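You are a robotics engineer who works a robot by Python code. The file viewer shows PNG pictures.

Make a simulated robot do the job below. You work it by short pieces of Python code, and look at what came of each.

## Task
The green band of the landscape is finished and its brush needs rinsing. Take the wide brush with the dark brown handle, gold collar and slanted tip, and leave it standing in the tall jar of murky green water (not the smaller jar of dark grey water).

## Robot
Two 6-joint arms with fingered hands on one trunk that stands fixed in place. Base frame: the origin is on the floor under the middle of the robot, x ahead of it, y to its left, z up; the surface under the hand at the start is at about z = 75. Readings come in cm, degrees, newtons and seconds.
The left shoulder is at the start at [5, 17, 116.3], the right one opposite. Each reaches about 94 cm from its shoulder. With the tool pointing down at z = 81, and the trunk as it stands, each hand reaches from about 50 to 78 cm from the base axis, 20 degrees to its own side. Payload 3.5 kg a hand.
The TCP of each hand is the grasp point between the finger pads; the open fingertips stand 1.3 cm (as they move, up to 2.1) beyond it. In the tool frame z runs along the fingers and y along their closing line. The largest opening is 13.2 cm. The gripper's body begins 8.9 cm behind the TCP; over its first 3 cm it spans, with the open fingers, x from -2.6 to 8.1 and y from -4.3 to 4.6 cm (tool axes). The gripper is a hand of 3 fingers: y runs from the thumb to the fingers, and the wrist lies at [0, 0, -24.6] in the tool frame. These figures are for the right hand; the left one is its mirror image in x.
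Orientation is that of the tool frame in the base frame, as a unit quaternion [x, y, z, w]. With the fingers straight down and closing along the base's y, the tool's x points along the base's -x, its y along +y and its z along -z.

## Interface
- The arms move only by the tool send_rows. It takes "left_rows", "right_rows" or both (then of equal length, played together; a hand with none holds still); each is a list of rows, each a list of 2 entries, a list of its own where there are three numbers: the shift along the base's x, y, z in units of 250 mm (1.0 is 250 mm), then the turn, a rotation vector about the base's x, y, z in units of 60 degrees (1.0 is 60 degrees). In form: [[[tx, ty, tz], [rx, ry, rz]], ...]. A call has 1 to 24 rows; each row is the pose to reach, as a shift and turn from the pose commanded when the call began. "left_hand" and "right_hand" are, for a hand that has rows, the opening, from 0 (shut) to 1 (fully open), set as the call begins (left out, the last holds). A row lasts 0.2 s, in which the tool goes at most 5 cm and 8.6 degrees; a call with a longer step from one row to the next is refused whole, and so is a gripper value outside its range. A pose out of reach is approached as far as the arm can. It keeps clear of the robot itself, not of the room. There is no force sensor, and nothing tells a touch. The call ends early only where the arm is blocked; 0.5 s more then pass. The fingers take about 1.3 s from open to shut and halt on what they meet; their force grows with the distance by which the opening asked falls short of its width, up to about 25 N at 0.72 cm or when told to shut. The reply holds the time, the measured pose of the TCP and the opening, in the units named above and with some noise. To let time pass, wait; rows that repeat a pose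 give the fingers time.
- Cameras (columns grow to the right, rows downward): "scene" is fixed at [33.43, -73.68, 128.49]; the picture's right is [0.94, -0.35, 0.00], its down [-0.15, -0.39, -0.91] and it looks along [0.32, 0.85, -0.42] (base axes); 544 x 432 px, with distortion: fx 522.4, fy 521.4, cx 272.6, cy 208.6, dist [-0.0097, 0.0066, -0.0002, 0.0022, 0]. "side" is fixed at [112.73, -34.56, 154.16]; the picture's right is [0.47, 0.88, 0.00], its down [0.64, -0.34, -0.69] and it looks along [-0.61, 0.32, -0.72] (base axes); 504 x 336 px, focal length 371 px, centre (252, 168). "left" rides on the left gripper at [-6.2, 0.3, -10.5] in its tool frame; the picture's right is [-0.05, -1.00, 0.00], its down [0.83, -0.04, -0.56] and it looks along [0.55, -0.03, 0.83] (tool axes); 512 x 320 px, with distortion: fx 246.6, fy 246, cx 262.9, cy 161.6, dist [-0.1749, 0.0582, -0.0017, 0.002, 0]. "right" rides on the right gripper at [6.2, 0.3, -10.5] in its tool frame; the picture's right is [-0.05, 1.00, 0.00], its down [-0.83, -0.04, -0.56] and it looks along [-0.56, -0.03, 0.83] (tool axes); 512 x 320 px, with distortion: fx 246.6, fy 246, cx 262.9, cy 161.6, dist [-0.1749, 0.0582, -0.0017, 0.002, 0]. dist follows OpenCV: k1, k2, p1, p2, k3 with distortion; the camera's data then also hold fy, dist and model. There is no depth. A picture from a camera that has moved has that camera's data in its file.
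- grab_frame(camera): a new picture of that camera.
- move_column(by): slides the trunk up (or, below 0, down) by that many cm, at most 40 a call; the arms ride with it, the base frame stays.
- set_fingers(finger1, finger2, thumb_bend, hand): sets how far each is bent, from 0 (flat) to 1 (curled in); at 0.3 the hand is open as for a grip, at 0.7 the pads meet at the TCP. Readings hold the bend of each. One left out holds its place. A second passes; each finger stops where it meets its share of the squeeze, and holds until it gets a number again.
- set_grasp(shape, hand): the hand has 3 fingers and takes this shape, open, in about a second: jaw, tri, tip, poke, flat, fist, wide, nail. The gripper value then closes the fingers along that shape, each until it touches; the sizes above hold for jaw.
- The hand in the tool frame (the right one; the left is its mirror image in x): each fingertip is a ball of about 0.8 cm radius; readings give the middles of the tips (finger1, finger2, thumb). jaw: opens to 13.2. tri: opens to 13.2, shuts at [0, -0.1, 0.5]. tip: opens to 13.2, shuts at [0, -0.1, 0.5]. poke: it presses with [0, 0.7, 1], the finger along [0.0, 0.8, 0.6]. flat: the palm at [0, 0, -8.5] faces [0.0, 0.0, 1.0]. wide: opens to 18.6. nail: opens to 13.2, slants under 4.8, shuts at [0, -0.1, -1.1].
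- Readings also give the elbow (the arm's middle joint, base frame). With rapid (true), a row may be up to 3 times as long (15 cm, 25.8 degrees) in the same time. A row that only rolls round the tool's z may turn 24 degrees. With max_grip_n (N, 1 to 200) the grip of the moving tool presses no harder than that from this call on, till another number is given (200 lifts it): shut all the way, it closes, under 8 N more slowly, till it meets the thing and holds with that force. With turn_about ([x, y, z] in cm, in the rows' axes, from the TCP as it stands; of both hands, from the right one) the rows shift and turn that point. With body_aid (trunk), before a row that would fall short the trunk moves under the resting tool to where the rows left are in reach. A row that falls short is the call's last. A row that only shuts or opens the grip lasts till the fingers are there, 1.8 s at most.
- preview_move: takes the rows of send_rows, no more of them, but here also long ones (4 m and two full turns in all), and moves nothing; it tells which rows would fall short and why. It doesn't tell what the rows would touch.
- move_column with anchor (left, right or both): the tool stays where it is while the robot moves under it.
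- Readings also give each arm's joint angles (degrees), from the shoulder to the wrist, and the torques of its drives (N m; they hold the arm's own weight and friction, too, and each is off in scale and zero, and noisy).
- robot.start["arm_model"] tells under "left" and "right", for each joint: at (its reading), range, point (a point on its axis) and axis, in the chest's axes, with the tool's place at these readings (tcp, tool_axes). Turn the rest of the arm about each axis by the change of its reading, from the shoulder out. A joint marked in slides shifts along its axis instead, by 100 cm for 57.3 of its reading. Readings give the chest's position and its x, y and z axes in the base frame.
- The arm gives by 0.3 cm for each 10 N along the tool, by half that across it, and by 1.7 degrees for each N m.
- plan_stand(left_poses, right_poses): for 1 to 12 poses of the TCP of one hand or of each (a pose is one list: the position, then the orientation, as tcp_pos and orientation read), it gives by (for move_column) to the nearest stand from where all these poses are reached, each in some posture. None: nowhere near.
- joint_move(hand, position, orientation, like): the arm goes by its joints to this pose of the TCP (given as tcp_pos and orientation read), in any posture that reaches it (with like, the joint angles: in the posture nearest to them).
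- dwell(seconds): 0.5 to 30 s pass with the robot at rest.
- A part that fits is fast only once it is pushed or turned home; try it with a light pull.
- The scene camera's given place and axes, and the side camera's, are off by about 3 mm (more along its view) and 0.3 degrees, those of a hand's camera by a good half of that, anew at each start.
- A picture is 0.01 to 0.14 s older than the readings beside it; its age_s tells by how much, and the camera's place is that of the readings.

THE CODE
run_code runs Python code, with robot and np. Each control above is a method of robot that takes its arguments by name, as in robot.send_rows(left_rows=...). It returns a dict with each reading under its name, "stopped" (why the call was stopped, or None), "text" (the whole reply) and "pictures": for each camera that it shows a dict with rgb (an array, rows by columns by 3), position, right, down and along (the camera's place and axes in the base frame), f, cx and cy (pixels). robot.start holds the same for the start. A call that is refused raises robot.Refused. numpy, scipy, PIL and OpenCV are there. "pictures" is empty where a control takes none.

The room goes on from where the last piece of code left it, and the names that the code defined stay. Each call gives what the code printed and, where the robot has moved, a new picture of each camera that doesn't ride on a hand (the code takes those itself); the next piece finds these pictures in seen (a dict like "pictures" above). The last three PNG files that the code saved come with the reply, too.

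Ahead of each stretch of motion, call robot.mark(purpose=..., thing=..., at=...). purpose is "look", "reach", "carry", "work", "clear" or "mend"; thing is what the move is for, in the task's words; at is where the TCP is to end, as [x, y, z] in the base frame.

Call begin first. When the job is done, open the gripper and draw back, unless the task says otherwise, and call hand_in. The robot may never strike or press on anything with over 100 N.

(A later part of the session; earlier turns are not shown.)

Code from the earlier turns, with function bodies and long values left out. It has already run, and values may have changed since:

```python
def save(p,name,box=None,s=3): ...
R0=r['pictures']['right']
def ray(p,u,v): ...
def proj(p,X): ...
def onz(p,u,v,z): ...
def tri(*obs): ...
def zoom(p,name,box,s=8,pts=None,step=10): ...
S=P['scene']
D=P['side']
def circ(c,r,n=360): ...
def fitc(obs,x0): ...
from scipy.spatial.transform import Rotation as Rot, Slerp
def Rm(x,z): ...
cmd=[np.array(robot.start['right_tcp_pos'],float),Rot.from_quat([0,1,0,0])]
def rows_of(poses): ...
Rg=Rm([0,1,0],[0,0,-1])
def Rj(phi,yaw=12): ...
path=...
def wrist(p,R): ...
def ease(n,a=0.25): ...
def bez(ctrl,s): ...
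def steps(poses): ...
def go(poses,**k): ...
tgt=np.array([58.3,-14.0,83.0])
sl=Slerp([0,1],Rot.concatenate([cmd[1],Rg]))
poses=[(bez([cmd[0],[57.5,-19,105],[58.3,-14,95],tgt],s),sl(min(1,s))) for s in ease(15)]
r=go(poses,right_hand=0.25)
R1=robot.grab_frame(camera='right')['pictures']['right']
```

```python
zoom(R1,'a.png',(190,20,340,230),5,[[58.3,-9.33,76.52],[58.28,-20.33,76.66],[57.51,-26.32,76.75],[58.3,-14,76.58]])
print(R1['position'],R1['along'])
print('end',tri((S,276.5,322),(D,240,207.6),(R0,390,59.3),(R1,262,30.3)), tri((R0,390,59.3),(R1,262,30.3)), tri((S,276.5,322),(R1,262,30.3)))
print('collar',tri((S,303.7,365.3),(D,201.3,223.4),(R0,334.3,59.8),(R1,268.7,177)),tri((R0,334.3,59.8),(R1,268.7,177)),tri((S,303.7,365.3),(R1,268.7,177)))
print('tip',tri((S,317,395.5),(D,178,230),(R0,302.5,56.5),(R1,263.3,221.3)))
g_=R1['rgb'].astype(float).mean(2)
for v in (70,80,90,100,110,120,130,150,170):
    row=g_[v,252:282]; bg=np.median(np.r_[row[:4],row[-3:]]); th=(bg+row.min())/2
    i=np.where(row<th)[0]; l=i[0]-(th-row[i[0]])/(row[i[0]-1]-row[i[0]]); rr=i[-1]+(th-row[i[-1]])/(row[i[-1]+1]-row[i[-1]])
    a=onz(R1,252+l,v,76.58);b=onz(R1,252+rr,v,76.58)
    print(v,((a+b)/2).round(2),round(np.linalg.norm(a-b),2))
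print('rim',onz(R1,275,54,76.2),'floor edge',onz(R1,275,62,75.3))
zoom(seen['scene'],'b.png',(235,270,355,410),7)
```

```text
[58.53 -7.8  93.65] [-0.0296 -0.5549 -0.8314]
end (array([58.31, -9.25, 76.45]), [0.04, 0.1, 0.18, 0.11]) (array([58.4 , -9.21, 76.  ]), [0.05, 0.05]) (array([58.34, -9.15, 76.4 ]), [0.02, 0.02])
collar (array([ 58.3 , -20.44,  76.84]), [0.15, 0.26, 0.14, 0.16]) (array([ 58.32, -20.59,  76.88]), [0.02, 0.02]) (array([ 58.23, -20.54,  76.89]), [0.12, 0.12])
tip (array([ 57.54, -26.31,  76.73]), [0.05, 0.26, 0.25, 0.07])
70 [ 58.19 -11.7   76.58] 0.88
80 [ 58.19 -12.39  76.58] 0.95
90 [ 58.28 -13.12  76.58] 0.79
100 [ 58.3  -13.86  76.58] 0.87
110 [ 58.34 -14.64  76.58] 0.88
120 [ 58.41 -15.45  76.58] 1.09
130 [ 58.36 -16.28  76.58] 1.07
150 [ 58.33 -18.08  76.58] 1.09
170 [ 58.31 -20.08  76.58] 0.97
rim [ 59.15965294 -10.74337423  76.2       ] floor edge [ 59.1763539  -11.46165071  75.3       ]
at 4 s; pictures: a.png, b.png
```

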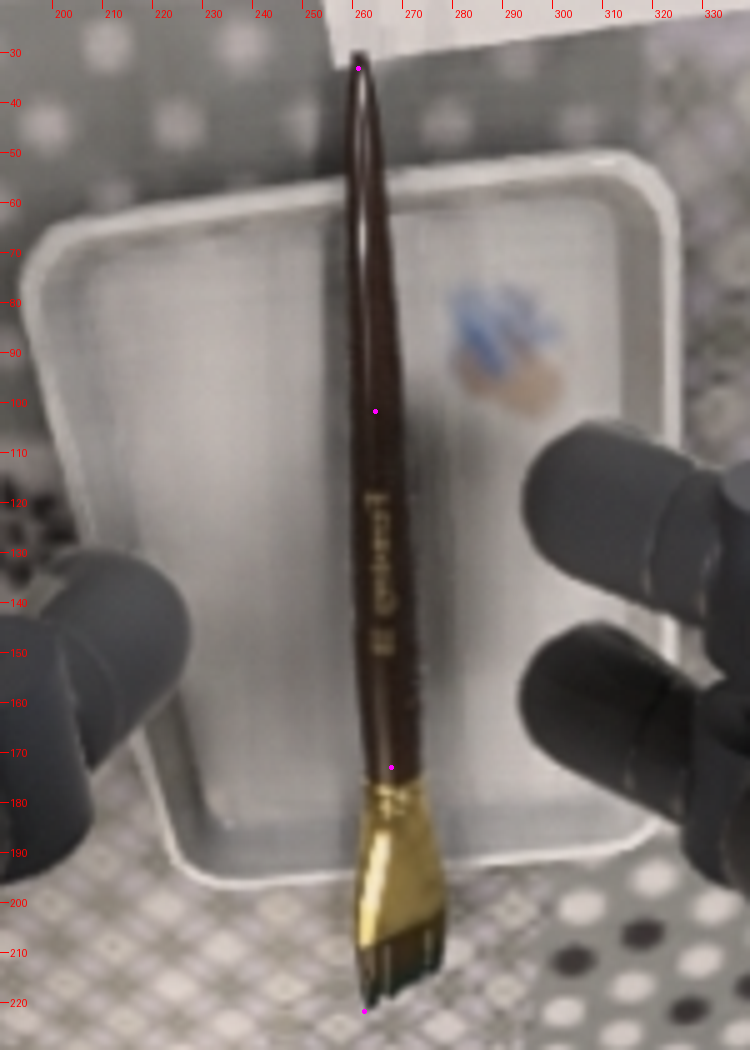

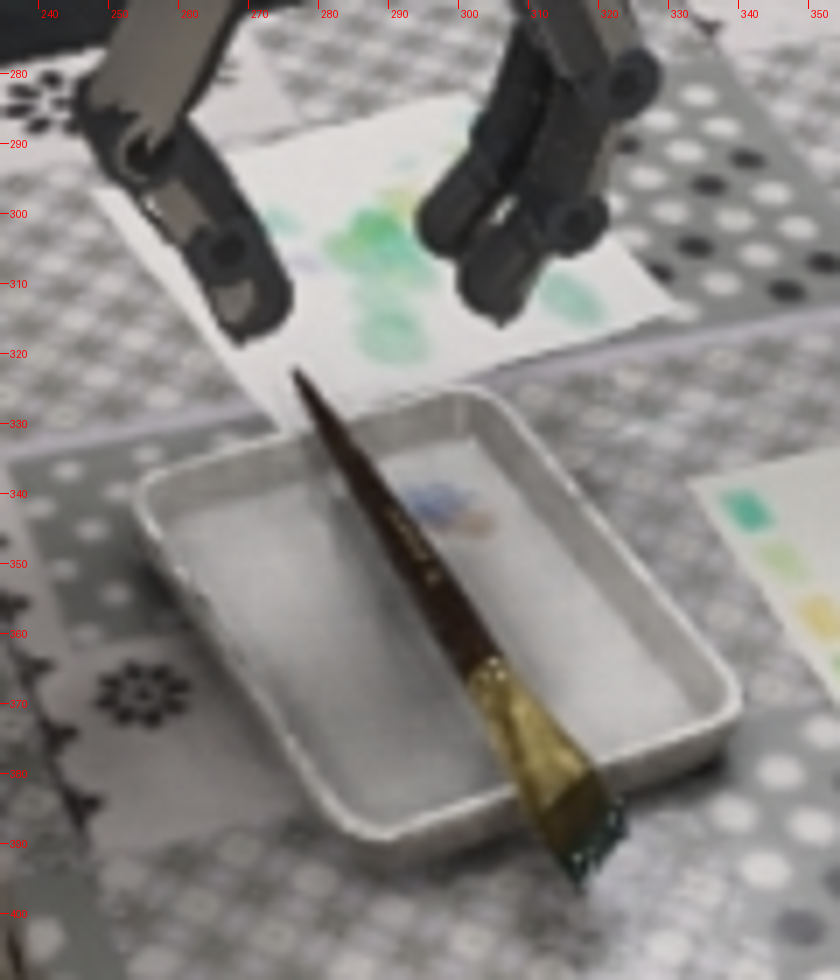

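```python
p0=cmd[0].copy(); tgt=np.array([58.45,-13.96,76.88])
poses=[(p0+(tgt-p0)*s,Rg) for s in ease(5,0.4)]
r=go(poses)
if r['stopped'] is None:
    r=go([(tgt,Rg)],right_hand=0.0,max_grip_n=10)
R2=robot.grab_frame(camera='right')['pictures']['right']
save(R2,'a.png',None,2)
S2=robot.grab_frame(camera='scene')['pictures']['scene']
zoom(S2,'b.png',(235,290,355,410),7)
```

```text
stopped None
time_s 5.3
right_tcp_pos [58.22, -13.99, 77.06]
right_orientation [0.706, 0.708, -0.001, -0.002]
right_finger_gap 3.29
right_shape jaw
right_bend [0.6, 0.6, 0.6]
right_fingertips [[1.22, 2.47, 0.53], [-1.24, 2.44, 0.51], [0.01, -2.62, 0.4]]
right_joint angles [-3.2, 74.8, 0.0, 7.6, 0.0, -74.9, 3.1]
right_joint torques [0.27, 17.17, -0.44, -5.15, 0.0, 0.05, 0.05]
right_elbow [48.54, -14.62, 104.51]
right joints allow a turn about the tool's z of [170.0, -170.0]
chest position [0.17, 0.03, 116.05]
stopped None
time_s 7.2
right_tcp_pos [58.22, -13.99, 77.11]
right_orientation [0.706, 0.708, -0.001, -0.001]
right_finger_gap 0.4
right_shape jaw
right_bend [0.7, 0.69, 0.68]
right_fingertips [[1.19, 0.81, 0.56], [-1.16, 0.89, 0.58], [0.03, -1.13, 0.41]]
right_joint angles [-3.2, 74.9, 0.0, 7.6, 0.0, -74.9, 3.1]
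right_joint torques [0.12, 16.51, -0.5, -5.33, -0.09, 0.05, 0.12]
right_elbow [48.54, -14.82, 104.63]
right joints allow a turn about the tool's z of [170.0, -170.0]
chest position [0.17, 0.03, 116.05]
at 7 s; pictures: scene, side, a.png, b.png
```

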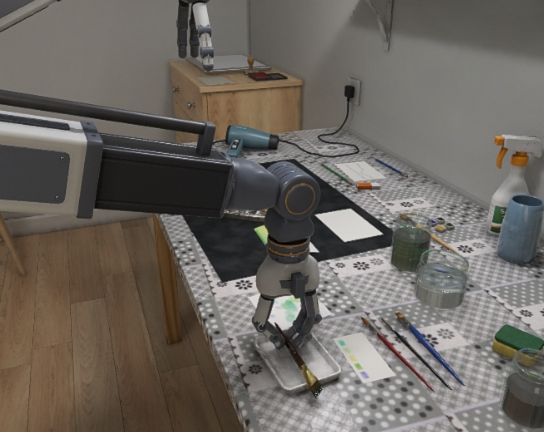

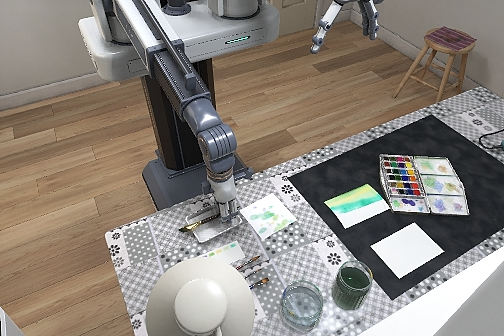

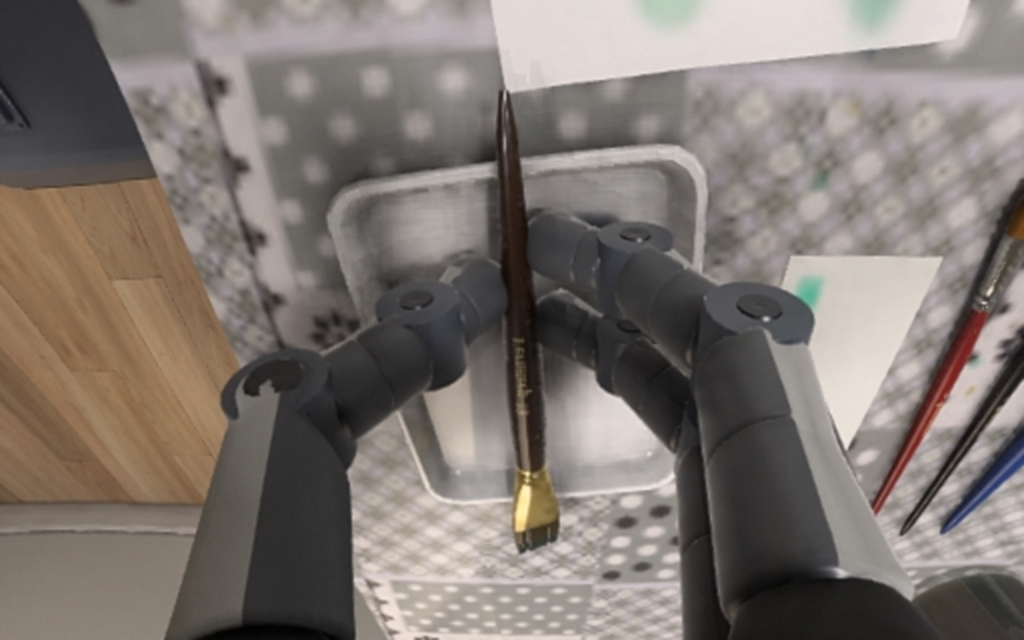

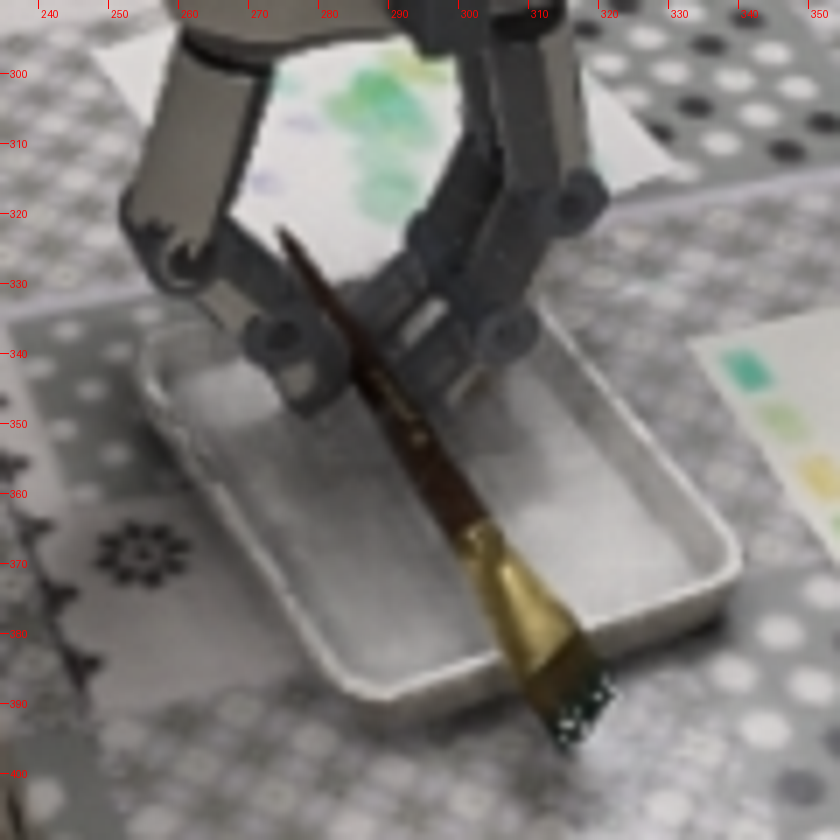

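```python
robot.mark(purpose='carry',thing='wide brush with the dark brown handle',at=[91.9,1.6,87.8])
p0=cmd[0].copy(); tgt=p0+[0,0,7]
r=go([(p0+(tgt-p0)*s,Rg) for s in ease(5,0.45)])
R3=robot.grab_frame(camera='right')['pictures']['right']
save(R3,'a.png',None,2)
S3=robot.grab_frame(camera='scene')['pictures']['scene']
zoom(S3,'b.png',(235,250,355,410),7)
```

```text
stopped None
time_s 8.6
right_tcp_pos [58.46, -13.93, 84.05]
right_orientation [0.706, 0.708, -0.001, -0.001]
right_finger_gap 0.43
right_shape jaw
right_bend [0.7, 0.69, 0.68]
right_fingertips [[1.19, 0.81, 0.56], [-1.27, 0.91, 0.48], [0.03, -1.13, 0.41]]
right_joint angles [-3.3, 82.0, 0.0, 6.8, 0.0, -82.0, 3.2]
right_joint torques [0.22, 16.79, -0.19, -2.32, -0.08, -0.06, 0.08]
right_elbow [48.07, -14.48, 110.41]
right joints allow a turn about the tool's z of [170.0, -170.0]
chest position [0.17, 0.03, 116.05]
at 9 s; pictures: scene, side, a.png, b.png
```

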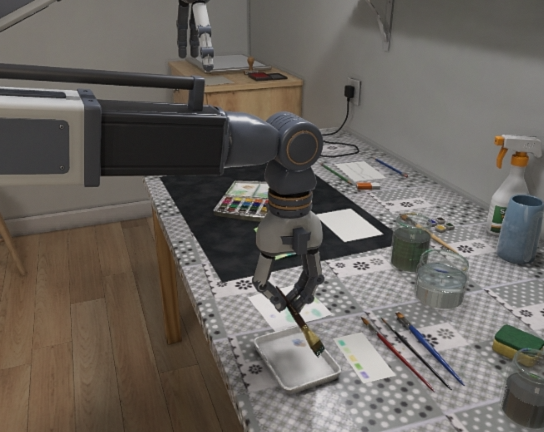

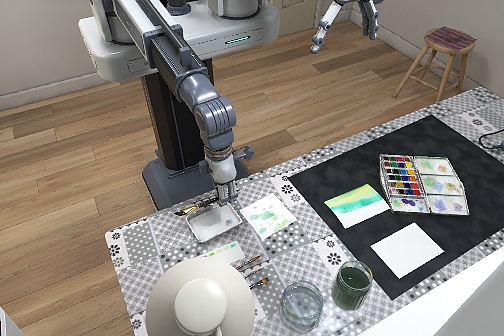

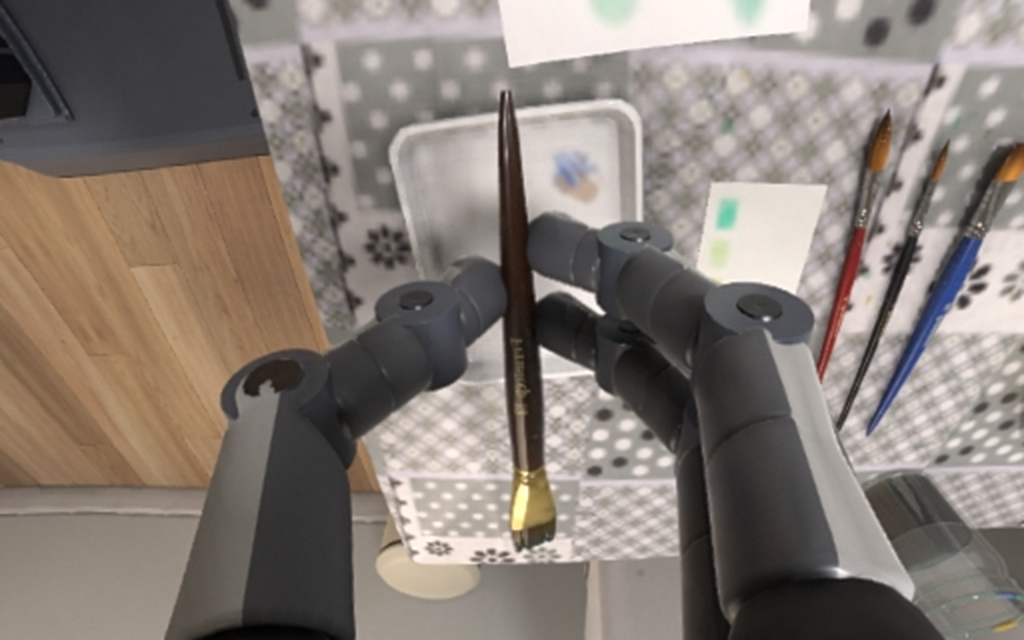

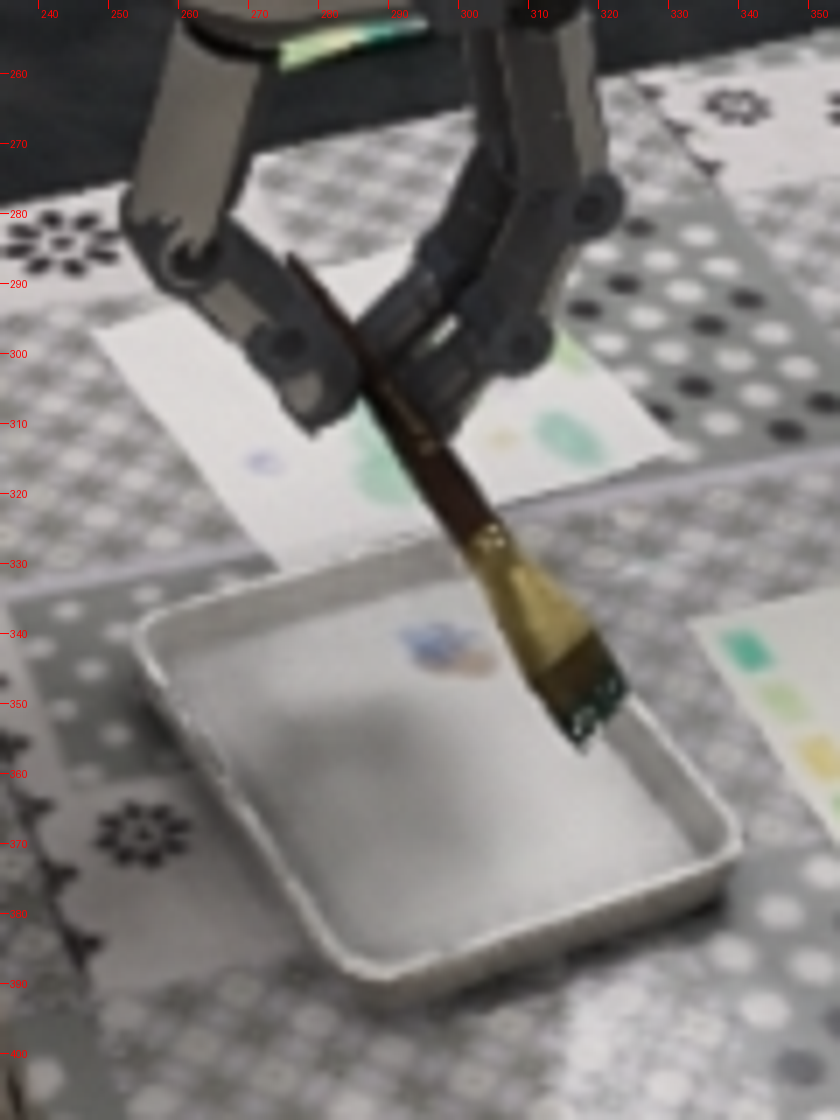

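```python
def pose(r): return np.array(r['right_tcp_pos']),Rot.from_quat(r['right_orientation'])
pm,Rmm=pose(r)
T={}
for n,a,b in [('end',(277-1,286),(253,45.5)),('collar',(303.7,326.5),(264,236.5)),('tip',(317.8,356.5),(258.5,276)),('short',(324,347),(277.5,268))]:
    X,e=tri((S3,*a),(R3,*b)); T[n]=Rmm.inv().apply(X-pm); print(n,X,e,T[n].round(2))
tipc=np.array([-12.3,-0.1,0.35])
J=np.array([90.25,1.2]); sh=np.array([5.06,-16.98])
yawJ=np.degrees(np.arctan2(*(J-sh)[::-1])); uJ=np.array([np.cos(np.radians(yawJ)),np.sin(np.radians(yawJ)),0])
def tcp_for(off,z,R): return np.r_[J,z]+off*uJ-R.apply(tipc)
RA=Rj(20,yawJ); pA=tcp_for(-1.0,90.5,RA); print(yawJ,pA)
p0=cmd[0].copy()
yaw0=np.degrees(np.arctan2(*(p0[:2]-sh)[::-1]))
def Rp(phi,yaw,roll): return Rj(phi,yaw)*Rot.from_euler('z',roll,degrees=True)
roll0=(Rj(89.999,yaw0).inv()*Rg).as_rotvec(degrees=True); print(yaw0,roll0)
poses=[]
for s in ease(20,0.2):
    p=bez([p0,p0+[3,1,10],pA+[-14,-5,1],pA],s)
    yaw=np.degrees(np.arctan2(*(p[:2]-sh)[::-1]))
    poses.append((p,Rp(90+(20-90)*s,yaw,roll0[2]*(1-s))))
print(steps(poses))
for p,R in poses:
    w=wrist(p,R); d=w-np.array([5.06,-16.98,116.13])
    print(p.round(1),'tip',(p+R.apply(tipc)).round(1),'L',np.linalg.norm(d).round(1),'j6',np.degrees(np.arccos(d@R.apply([0,0,1])/np.linalg.norm(d))).round(1))
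print(robot.preview_move(right_rows=rows_of(poses))['text'])
```

```text
end [58.15 -9.33 83.46] [0.01, 0.01] [ 4.6  -0.3   0.59]
collar [ 57.93 -20.85  84.05] [0.14, 0.14] [-6.92 -0.55  0.  ]
tip [ 57.28 -26.6   83.62] [0.05, 0.05] [-12.67  -1.21   0.43]
short [ 58.82 -25.29  83.7 ] [0.1, 0.1] [-11.36   0.33   0.35]
12.046520583847114 [ 93.08544894   1.70284817 102.17792629]
3.2374801005416907 [ 7.57145848e-04 -8.01184037e-04 -8.67625199e+01]
(np.float64(3.1), np.float64(6.81))
[ 58.5 -13.9  84.1] tip [ 58.3 -26.2  83.8] L 53.8 j6 81.5
[ 58.8 -13.8  84.8] tip [ 58.1 -26.1  84.4] L 53.3 j6 80.6
[ 59.3 -13.6  86. ] tip [ 58.  -25.8  85.4] L 52.5 j6 78.9
[ 60.2 -13.2  87.6] tip [ 58.  -25.3  86.8] L 51.7 j6 76.6
[ 61.6 -12.6  89.4] tip [ 58.5 -24.4  88.1] L 51.2 j6 73.7
[ 63.2 -11.8  91.1] tip [ 59.2 -23.3  89.2] L 51.0 j6 70.7
[ 65.  -10.9  92.8] tip [ 60.4 -22.   90.1] L 51.1 j6 67.5
[67.  -9.9 94.3] tip [ 61.8 -20.5  90.8] L 51.5 j6 64.0
[69.3 -8.8 95.8] tip [ 63.6 -18.8  91.3] L 52.2 j6 60.3
[71.6 -7.6 97.2] tip [ 65.7 -16.9  91.7] L 53.1 j6 56.3
[74.2 -6.4 98.4] tip [ 68.  -14.9  91.9] L 54.3 j6 52.0
[76.8 -5.2 99.5] tip [ 70.6 -12.8  92. ] L 55.7 j6 47.4
[ 79.5  -3.9 100.4] tip [ 73.4 -10.6  92. ] L 57.2 j6 42.6
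[ 82.2  -2.7 101.1] tip [76.4 -8.3 91.8] L 58.9 j6 37.5
[ 84.9  -1.5 101.7] tip [79.5 -6.  91.6] L 60.8 j6 32.2
[ 87.7  -0.4 102.1] tip [82.7 -3.6 91.3] L 62.8 j6 26.7
[ 90.1   0.6 102.2] tip [85.6 -1.6 91. ] L 64.6 j6 21.8
[ 91.8   1.2 102.2] tip [87.6 -0.1 90.7] L 66.0 j6 18.2
[ 92.8   1.6 102.2] tip [88.9  0.7 90.6] L 66.8 j6 16.0
[ 93.1   1.7 102.2] tip [89.3  1.  90.5] L 67.1 j6 15.3
every row is in reach
right fingertips at the last pose, as now bent (base frame): [[94.0, 1.1, 103.3], [93.2, 0.8, 101.0], [93.1, 3.0, 102.2]]
at 9 s; pictures: scene, side
```

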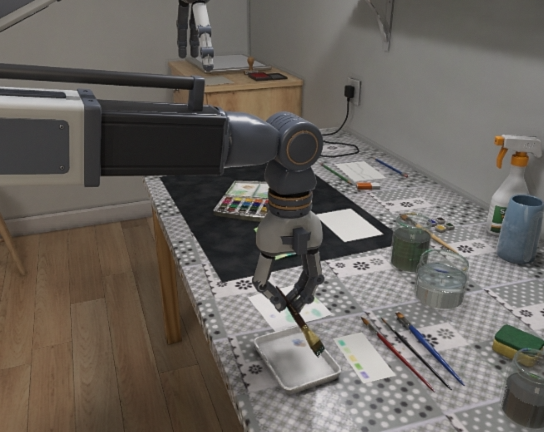

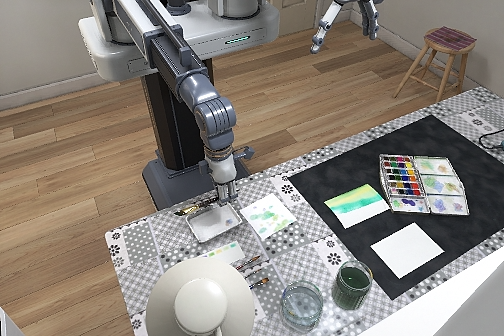

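```python
tipc=np.array([-12.4,-0.4,0.35])
pA=tcp_for(-1.0,90.0,RA)
poses=[]
for s in ease(20,0.2):
    p=bez([p0,p0+[3,1,10],pA+[-14,-5,1],pA],s)
    yaw=np.degrees(np.arctan2(*(p[:2]-sh)[::-1]))
    poses.append((p,Rp(90+(20-90)*s,yaw,roll0[2]*(1-s))))
r=go(poses)
R4=robot.grab_frame(camera='right')['pictures']['right']
S4=robot.grab_frame(camera='scene')['pictures']['scene']
D4=robot.grab_frame(camera='side')['pictures']['side']
pm,Rmm=pose(r)
pts=np.vstack([circ([90.25,1.2,84.66],3.15,24)]+[pm+Rmm.apply(T[n]) for n in T])
zoom(R4,'a.png',(130,20,400,320),4,pts,20)
zoom(S4,'b.png',(350,70,490,290),5,pts)
zoom(D4,'c.png',(310,210,420,320),8,pts)
```

```text
stopped None
time_s 13.1
right_tcp_pos [93.15, 1.48, 101.9]
right_orientation [0.814, 0.083, 0.571, -0.059]
right_finger_gap 0.44
right_shape jaw
right_bend [0.7, 0.69, 0.68]
right_fingertips [[1.19, 0.81, 0.56], [-1.27, 0.91, 0.48], [0.03, -1.13, 0.41]]
right_joint angles [-11.9, 85.0, 0.0, 14.3, -0.7, -15.0, 90.8]
right_joint torques [0.26, 21.81, -0.39, -1.67, -0.1, 0.74, 0.06]
right_elbow [60.57, -5.33, 111.42]
right joints allow a turn about the tool's z of [80.0, -260.0]
chest position [0.19, 0.04, 116.05]
at 13 s; pictures: scene, side, a.png, b.png, c.png
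```

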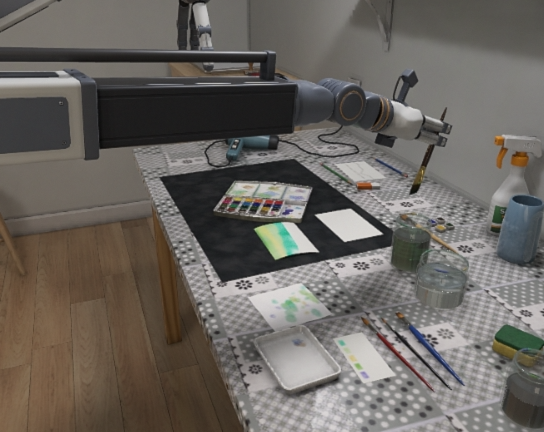

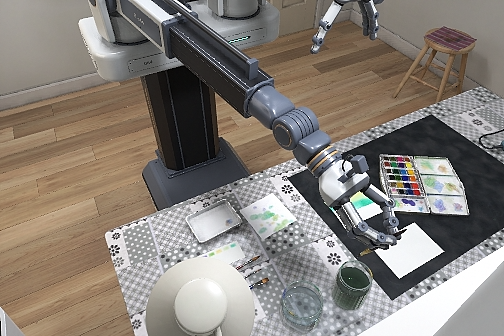

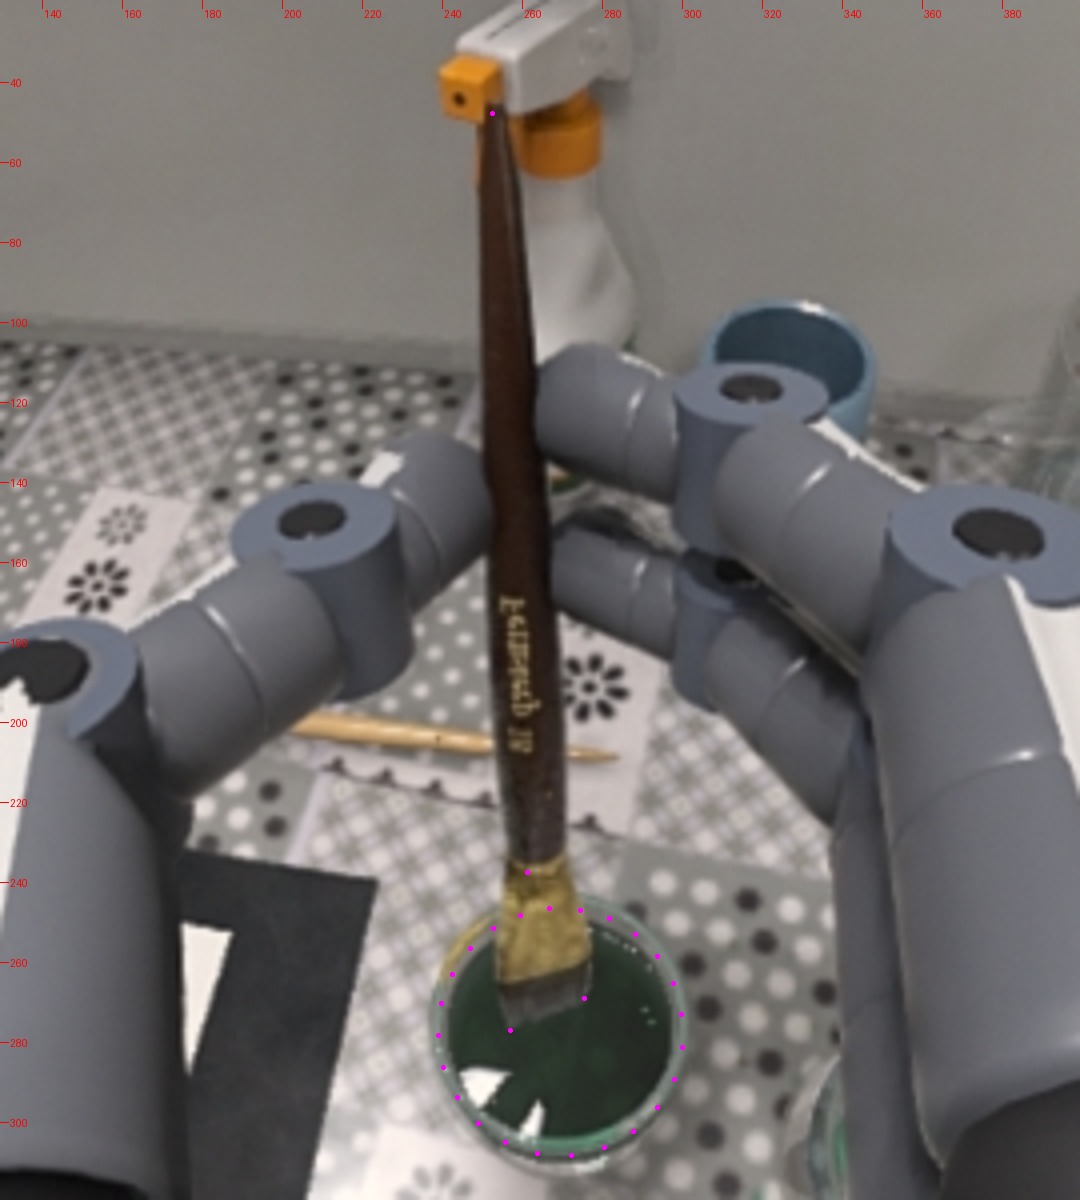

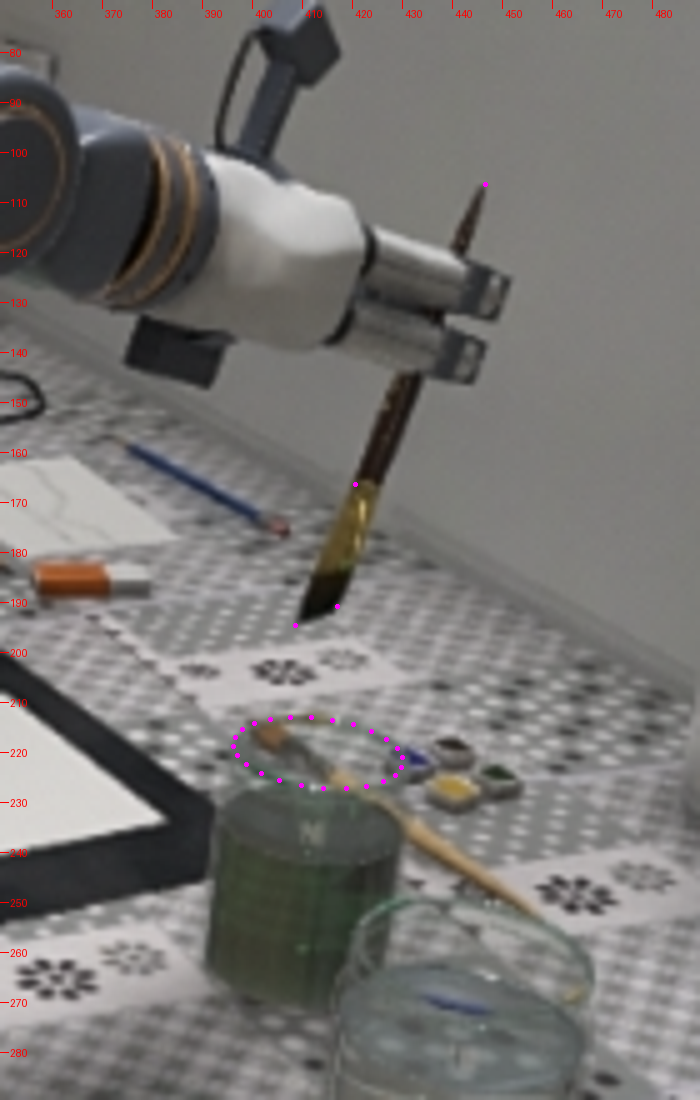

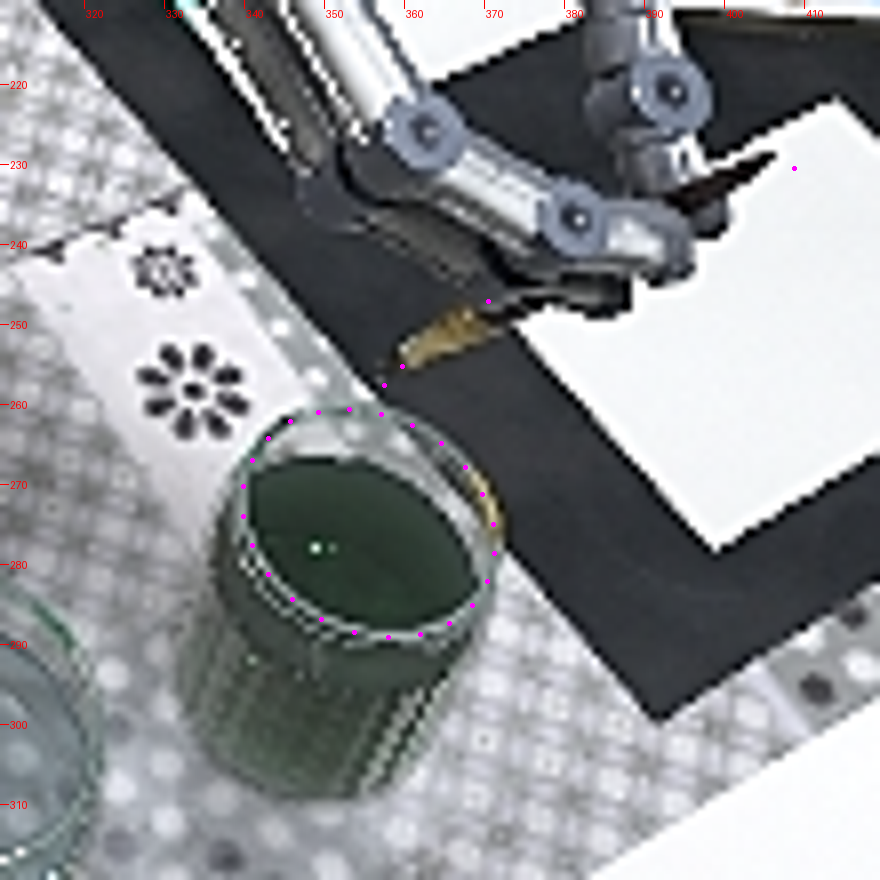

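```python
print('tip now',(pm+Rmm.apply(tipc)).round(2))
r=robot.move_column(by=-11.5)
print(r['text'])
cmd[0]=cmd[0]+[0,0,-11.5]
R5=robot.grab_frame(camera='right')['pictures']['right']
S5=robot.grab_frame(camera='scene')['pictures']['scene']
D5=robot.grab_frame(camera='side')['pictures']['side']
pm,Rmm=pose(r)
print('tip now',(pm+Rmm.apply(tipc)).round(2))
pts=np.vstack([circ([90.25,1.2,84.66],3.15,24)]+[pm+Rmm.apply(T[n]) for n in T])
zoom(R5,'a.png',(130,20,400,320),4,pts,20)
zoom(S5,'b.png',(350,130,490,290),7,pts)
zoom(D5,'c.png',(310,210,420,320),8,pts)
```

```text
tip now [89.26  1.1  90.12]
time_s: 15.0
left_tcp_pos: [54.35, 19.13, 103.35]
left_orientation: [0.0, 1.0, 0.0, 0.0]
left_finger_gap: 13.2
left_shape: jaw
left_bend: [0.3, 0.3, 0.3]
left_fingertips: [[-1.21, 7.4, 0.6], [1.18, 7.39, 0.59], [-0.02, -7.52, 0.41]]
left_joint angles: [2.5, 115.5, 0.0, 7.2, 0.0, -115.4, 87.5]
left_joint torques: [1.97, 12.12, -1.11, 10.39, -0.17, 0.19, 0.22]
left_elbow: [44.96, 18.61, 123.88]
right_tcp_pos: [93.1, 1.61, 90.51]
right_orientation: [0.815, 0.084, 0.571, -0.058]
right_finger_gap: 0.44
right_shape: jaw
right_bend: [0.7, 0.69, 0.68]
right_fingertips: [[1.19, 0.81, 0.56], [-1.27, 0.91, 0.48], [0.03, -1.13, 0.41]]
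right_joint angles: [-11.9, 85.2, 0.0, 14.3, -0.7, -15.2, 90.7]
right_joint torques: [0.52, 21.33, -0.27, -1.77, 0.01, 0.73, 0.05]
right_elbow: [60.71, -5.54, 99.65]
trunk travel left (down, up): [-53.3, 17.7]
chest position: [0.09, 0.01, 104.51]
chest axes: [[1.0, 0.0, -0.0011], [0.0, 1.0, -0.0002], [0.0011, 0.0002, 1.0]]
tip now [89.2   1.19 78.74]
at 15 s; pictures: scene, side, a.png, b.png, c.png
```

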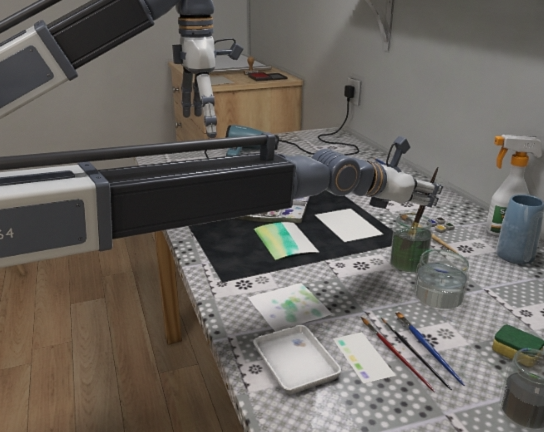

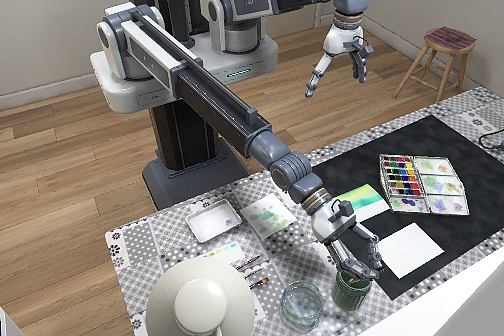

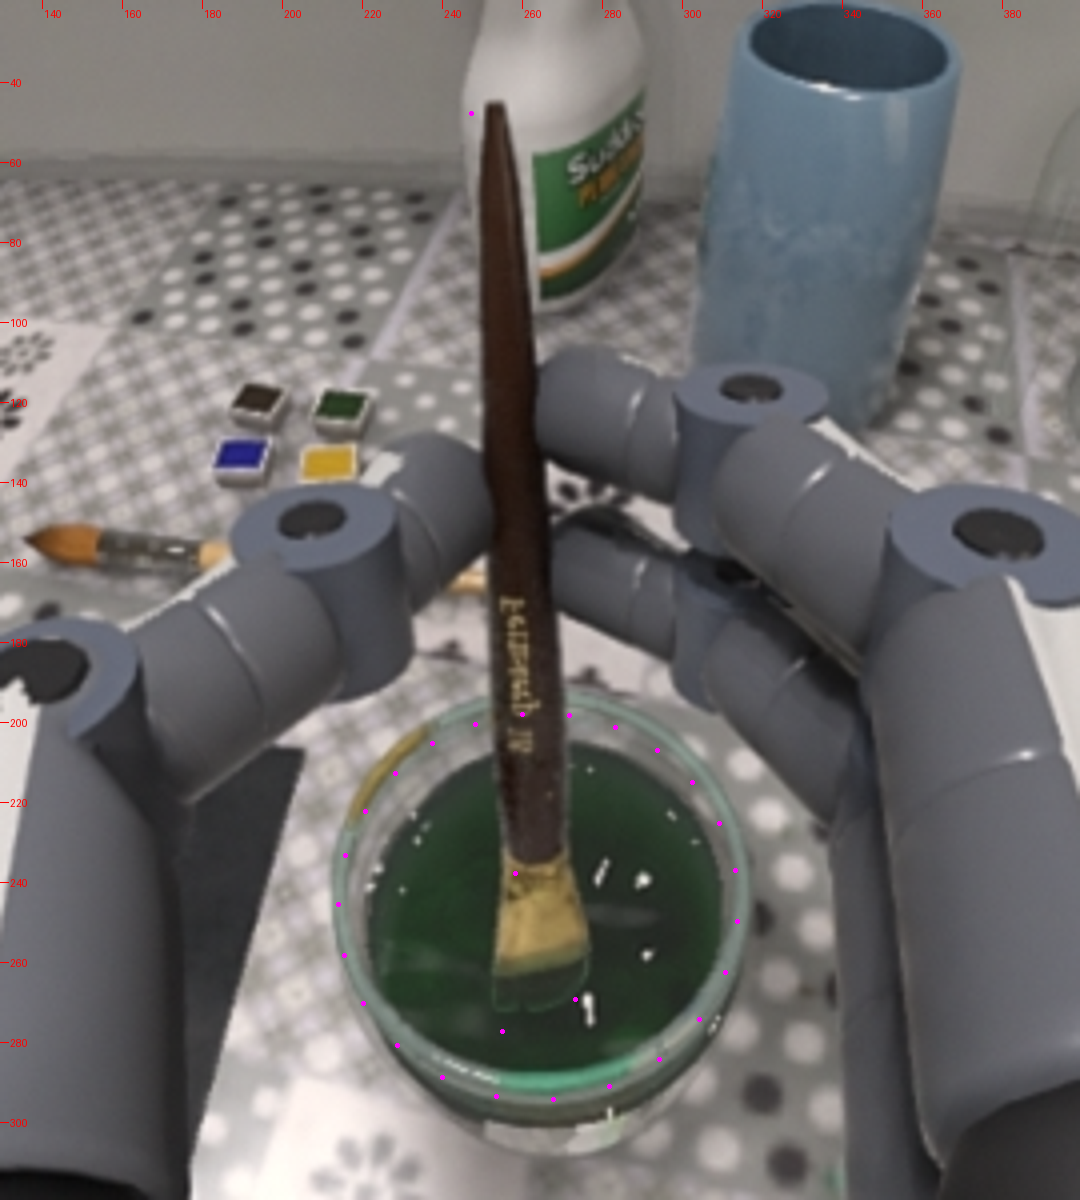

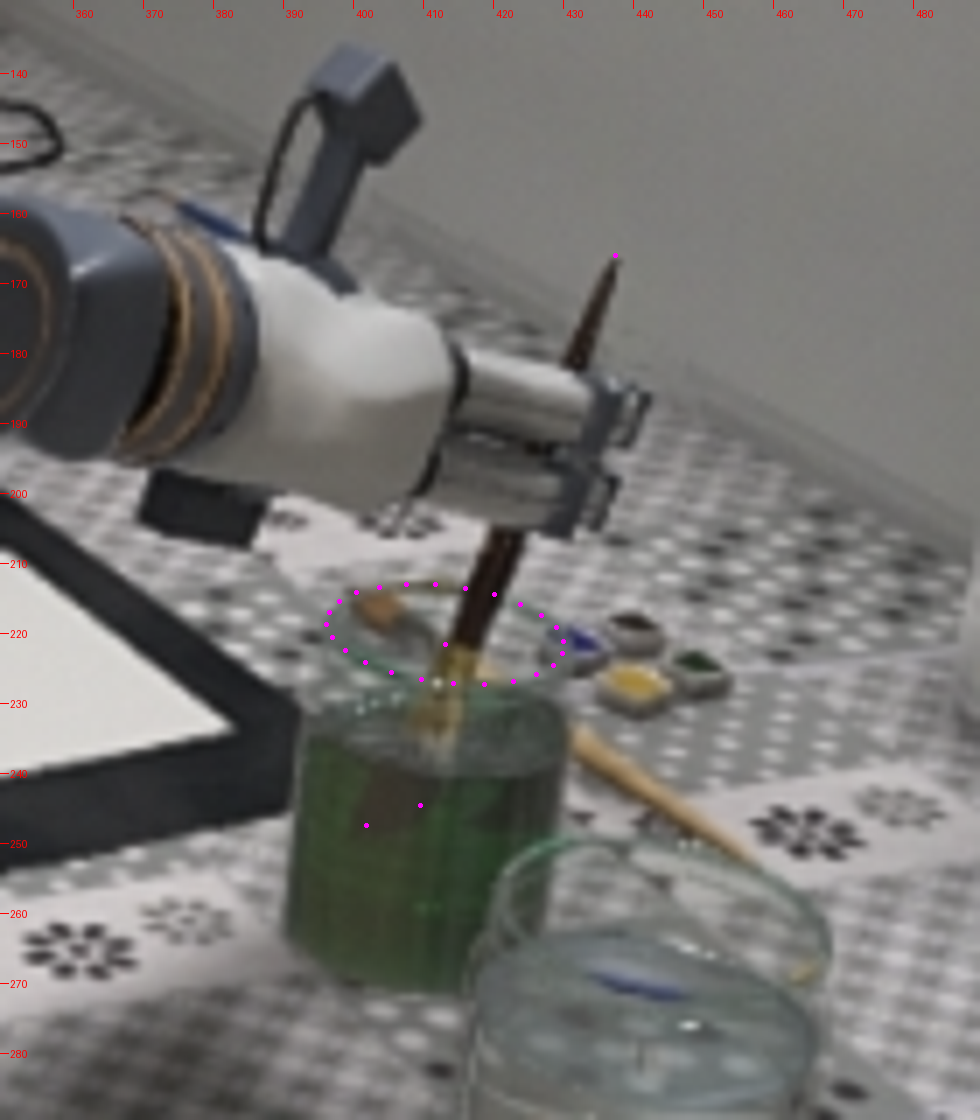

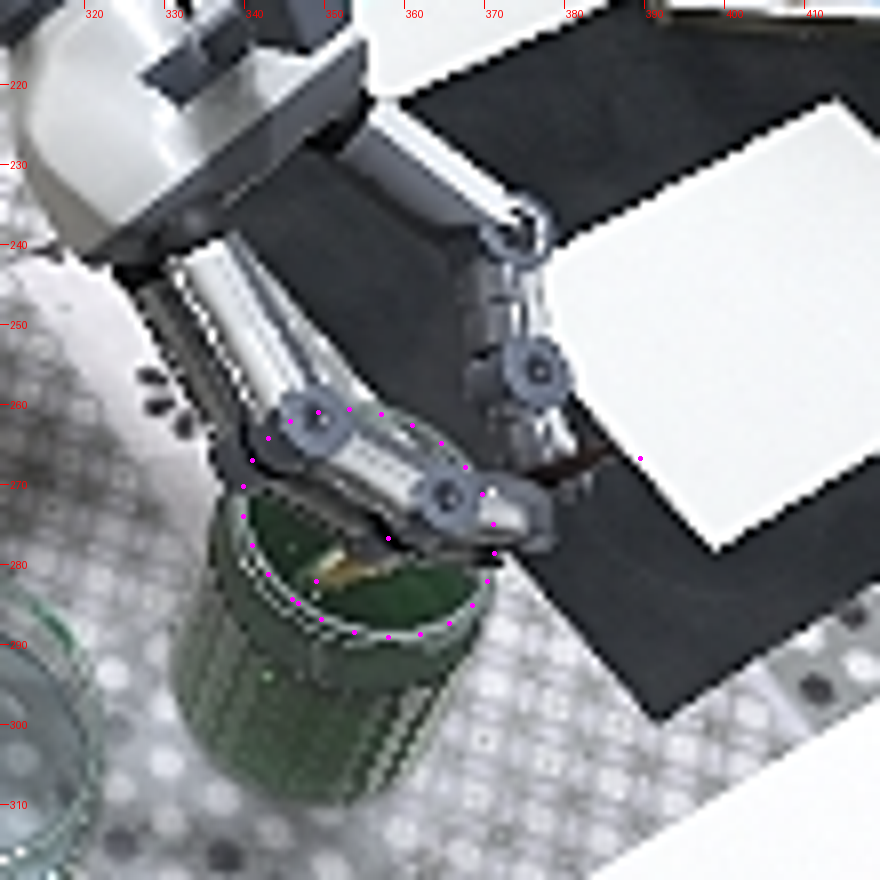

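```python
RB=Rj(22,yawJ); pB=tcp_for(-1.65,75.85,RB); print(pB)
p0=cmd[0].copy(); sl=Slerp([0,1],Rot.concatenate([cmd[1],RB]))
poses=[(p0+(pB-p0)*s,sl(min(s,1))) for s in ease(5,0.4)]
robot.mark(purpose='carry',thing='wide brush with the dark brown handle',at=pB.round(1).tolist())
r=go(poses)
R6=robot.grab_frame(camera='right')['pictures']['right']
S6=robot.grab_frame(camera='scene')['pictures']['scene']
pm,Rmm=pose(r)
print('tip now',(pm+Rmm.apply(tipc)).round(2))
pts=np.vstack([circ([90.25,1.2,84.66],3.15,24)]+[pm+Rmm.apply(T[n]) for n in T])
zoom(R6,'a.png',(130,20,400,320),4,pts,20)
zoom(S6,'b.png',(350,130,490,290),7,pts)
```

```text
[92.94527887  1.36617991 87.4781921 ]
stopped None
time_s 16.3
right_tcp_pos [92.96, 1.38, 87.67]
right_orientation [0.823, 0.085, 0.558, -0.06]
right_finger_gap 0.44
right_shape jaw
right_bend [0.7, 0.69, 0.68]
right_fingertips [[1.19, 0.81, 0.56], [-1.27, 0.91, 0.48], [0.03, -1.13, 0.41]]
right_joint angles [-11.8, 83.4, 0.0, 14.5, 1.1, -15.1, 89.0]
right_joint torques [0.37, 21.41, -0.38, -2.73, -0.13, 0.75, 0.18]
right_elbow [60.67, -5.41, 98.19]
right joints allow a turn about the tool's z of [80.0, -260.0]
chest position [0.1, 0.01, 104.51]
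tip now [88.7   0.93 76.02]
at 16 s; pictures: scene, side, a.png, b.png
```

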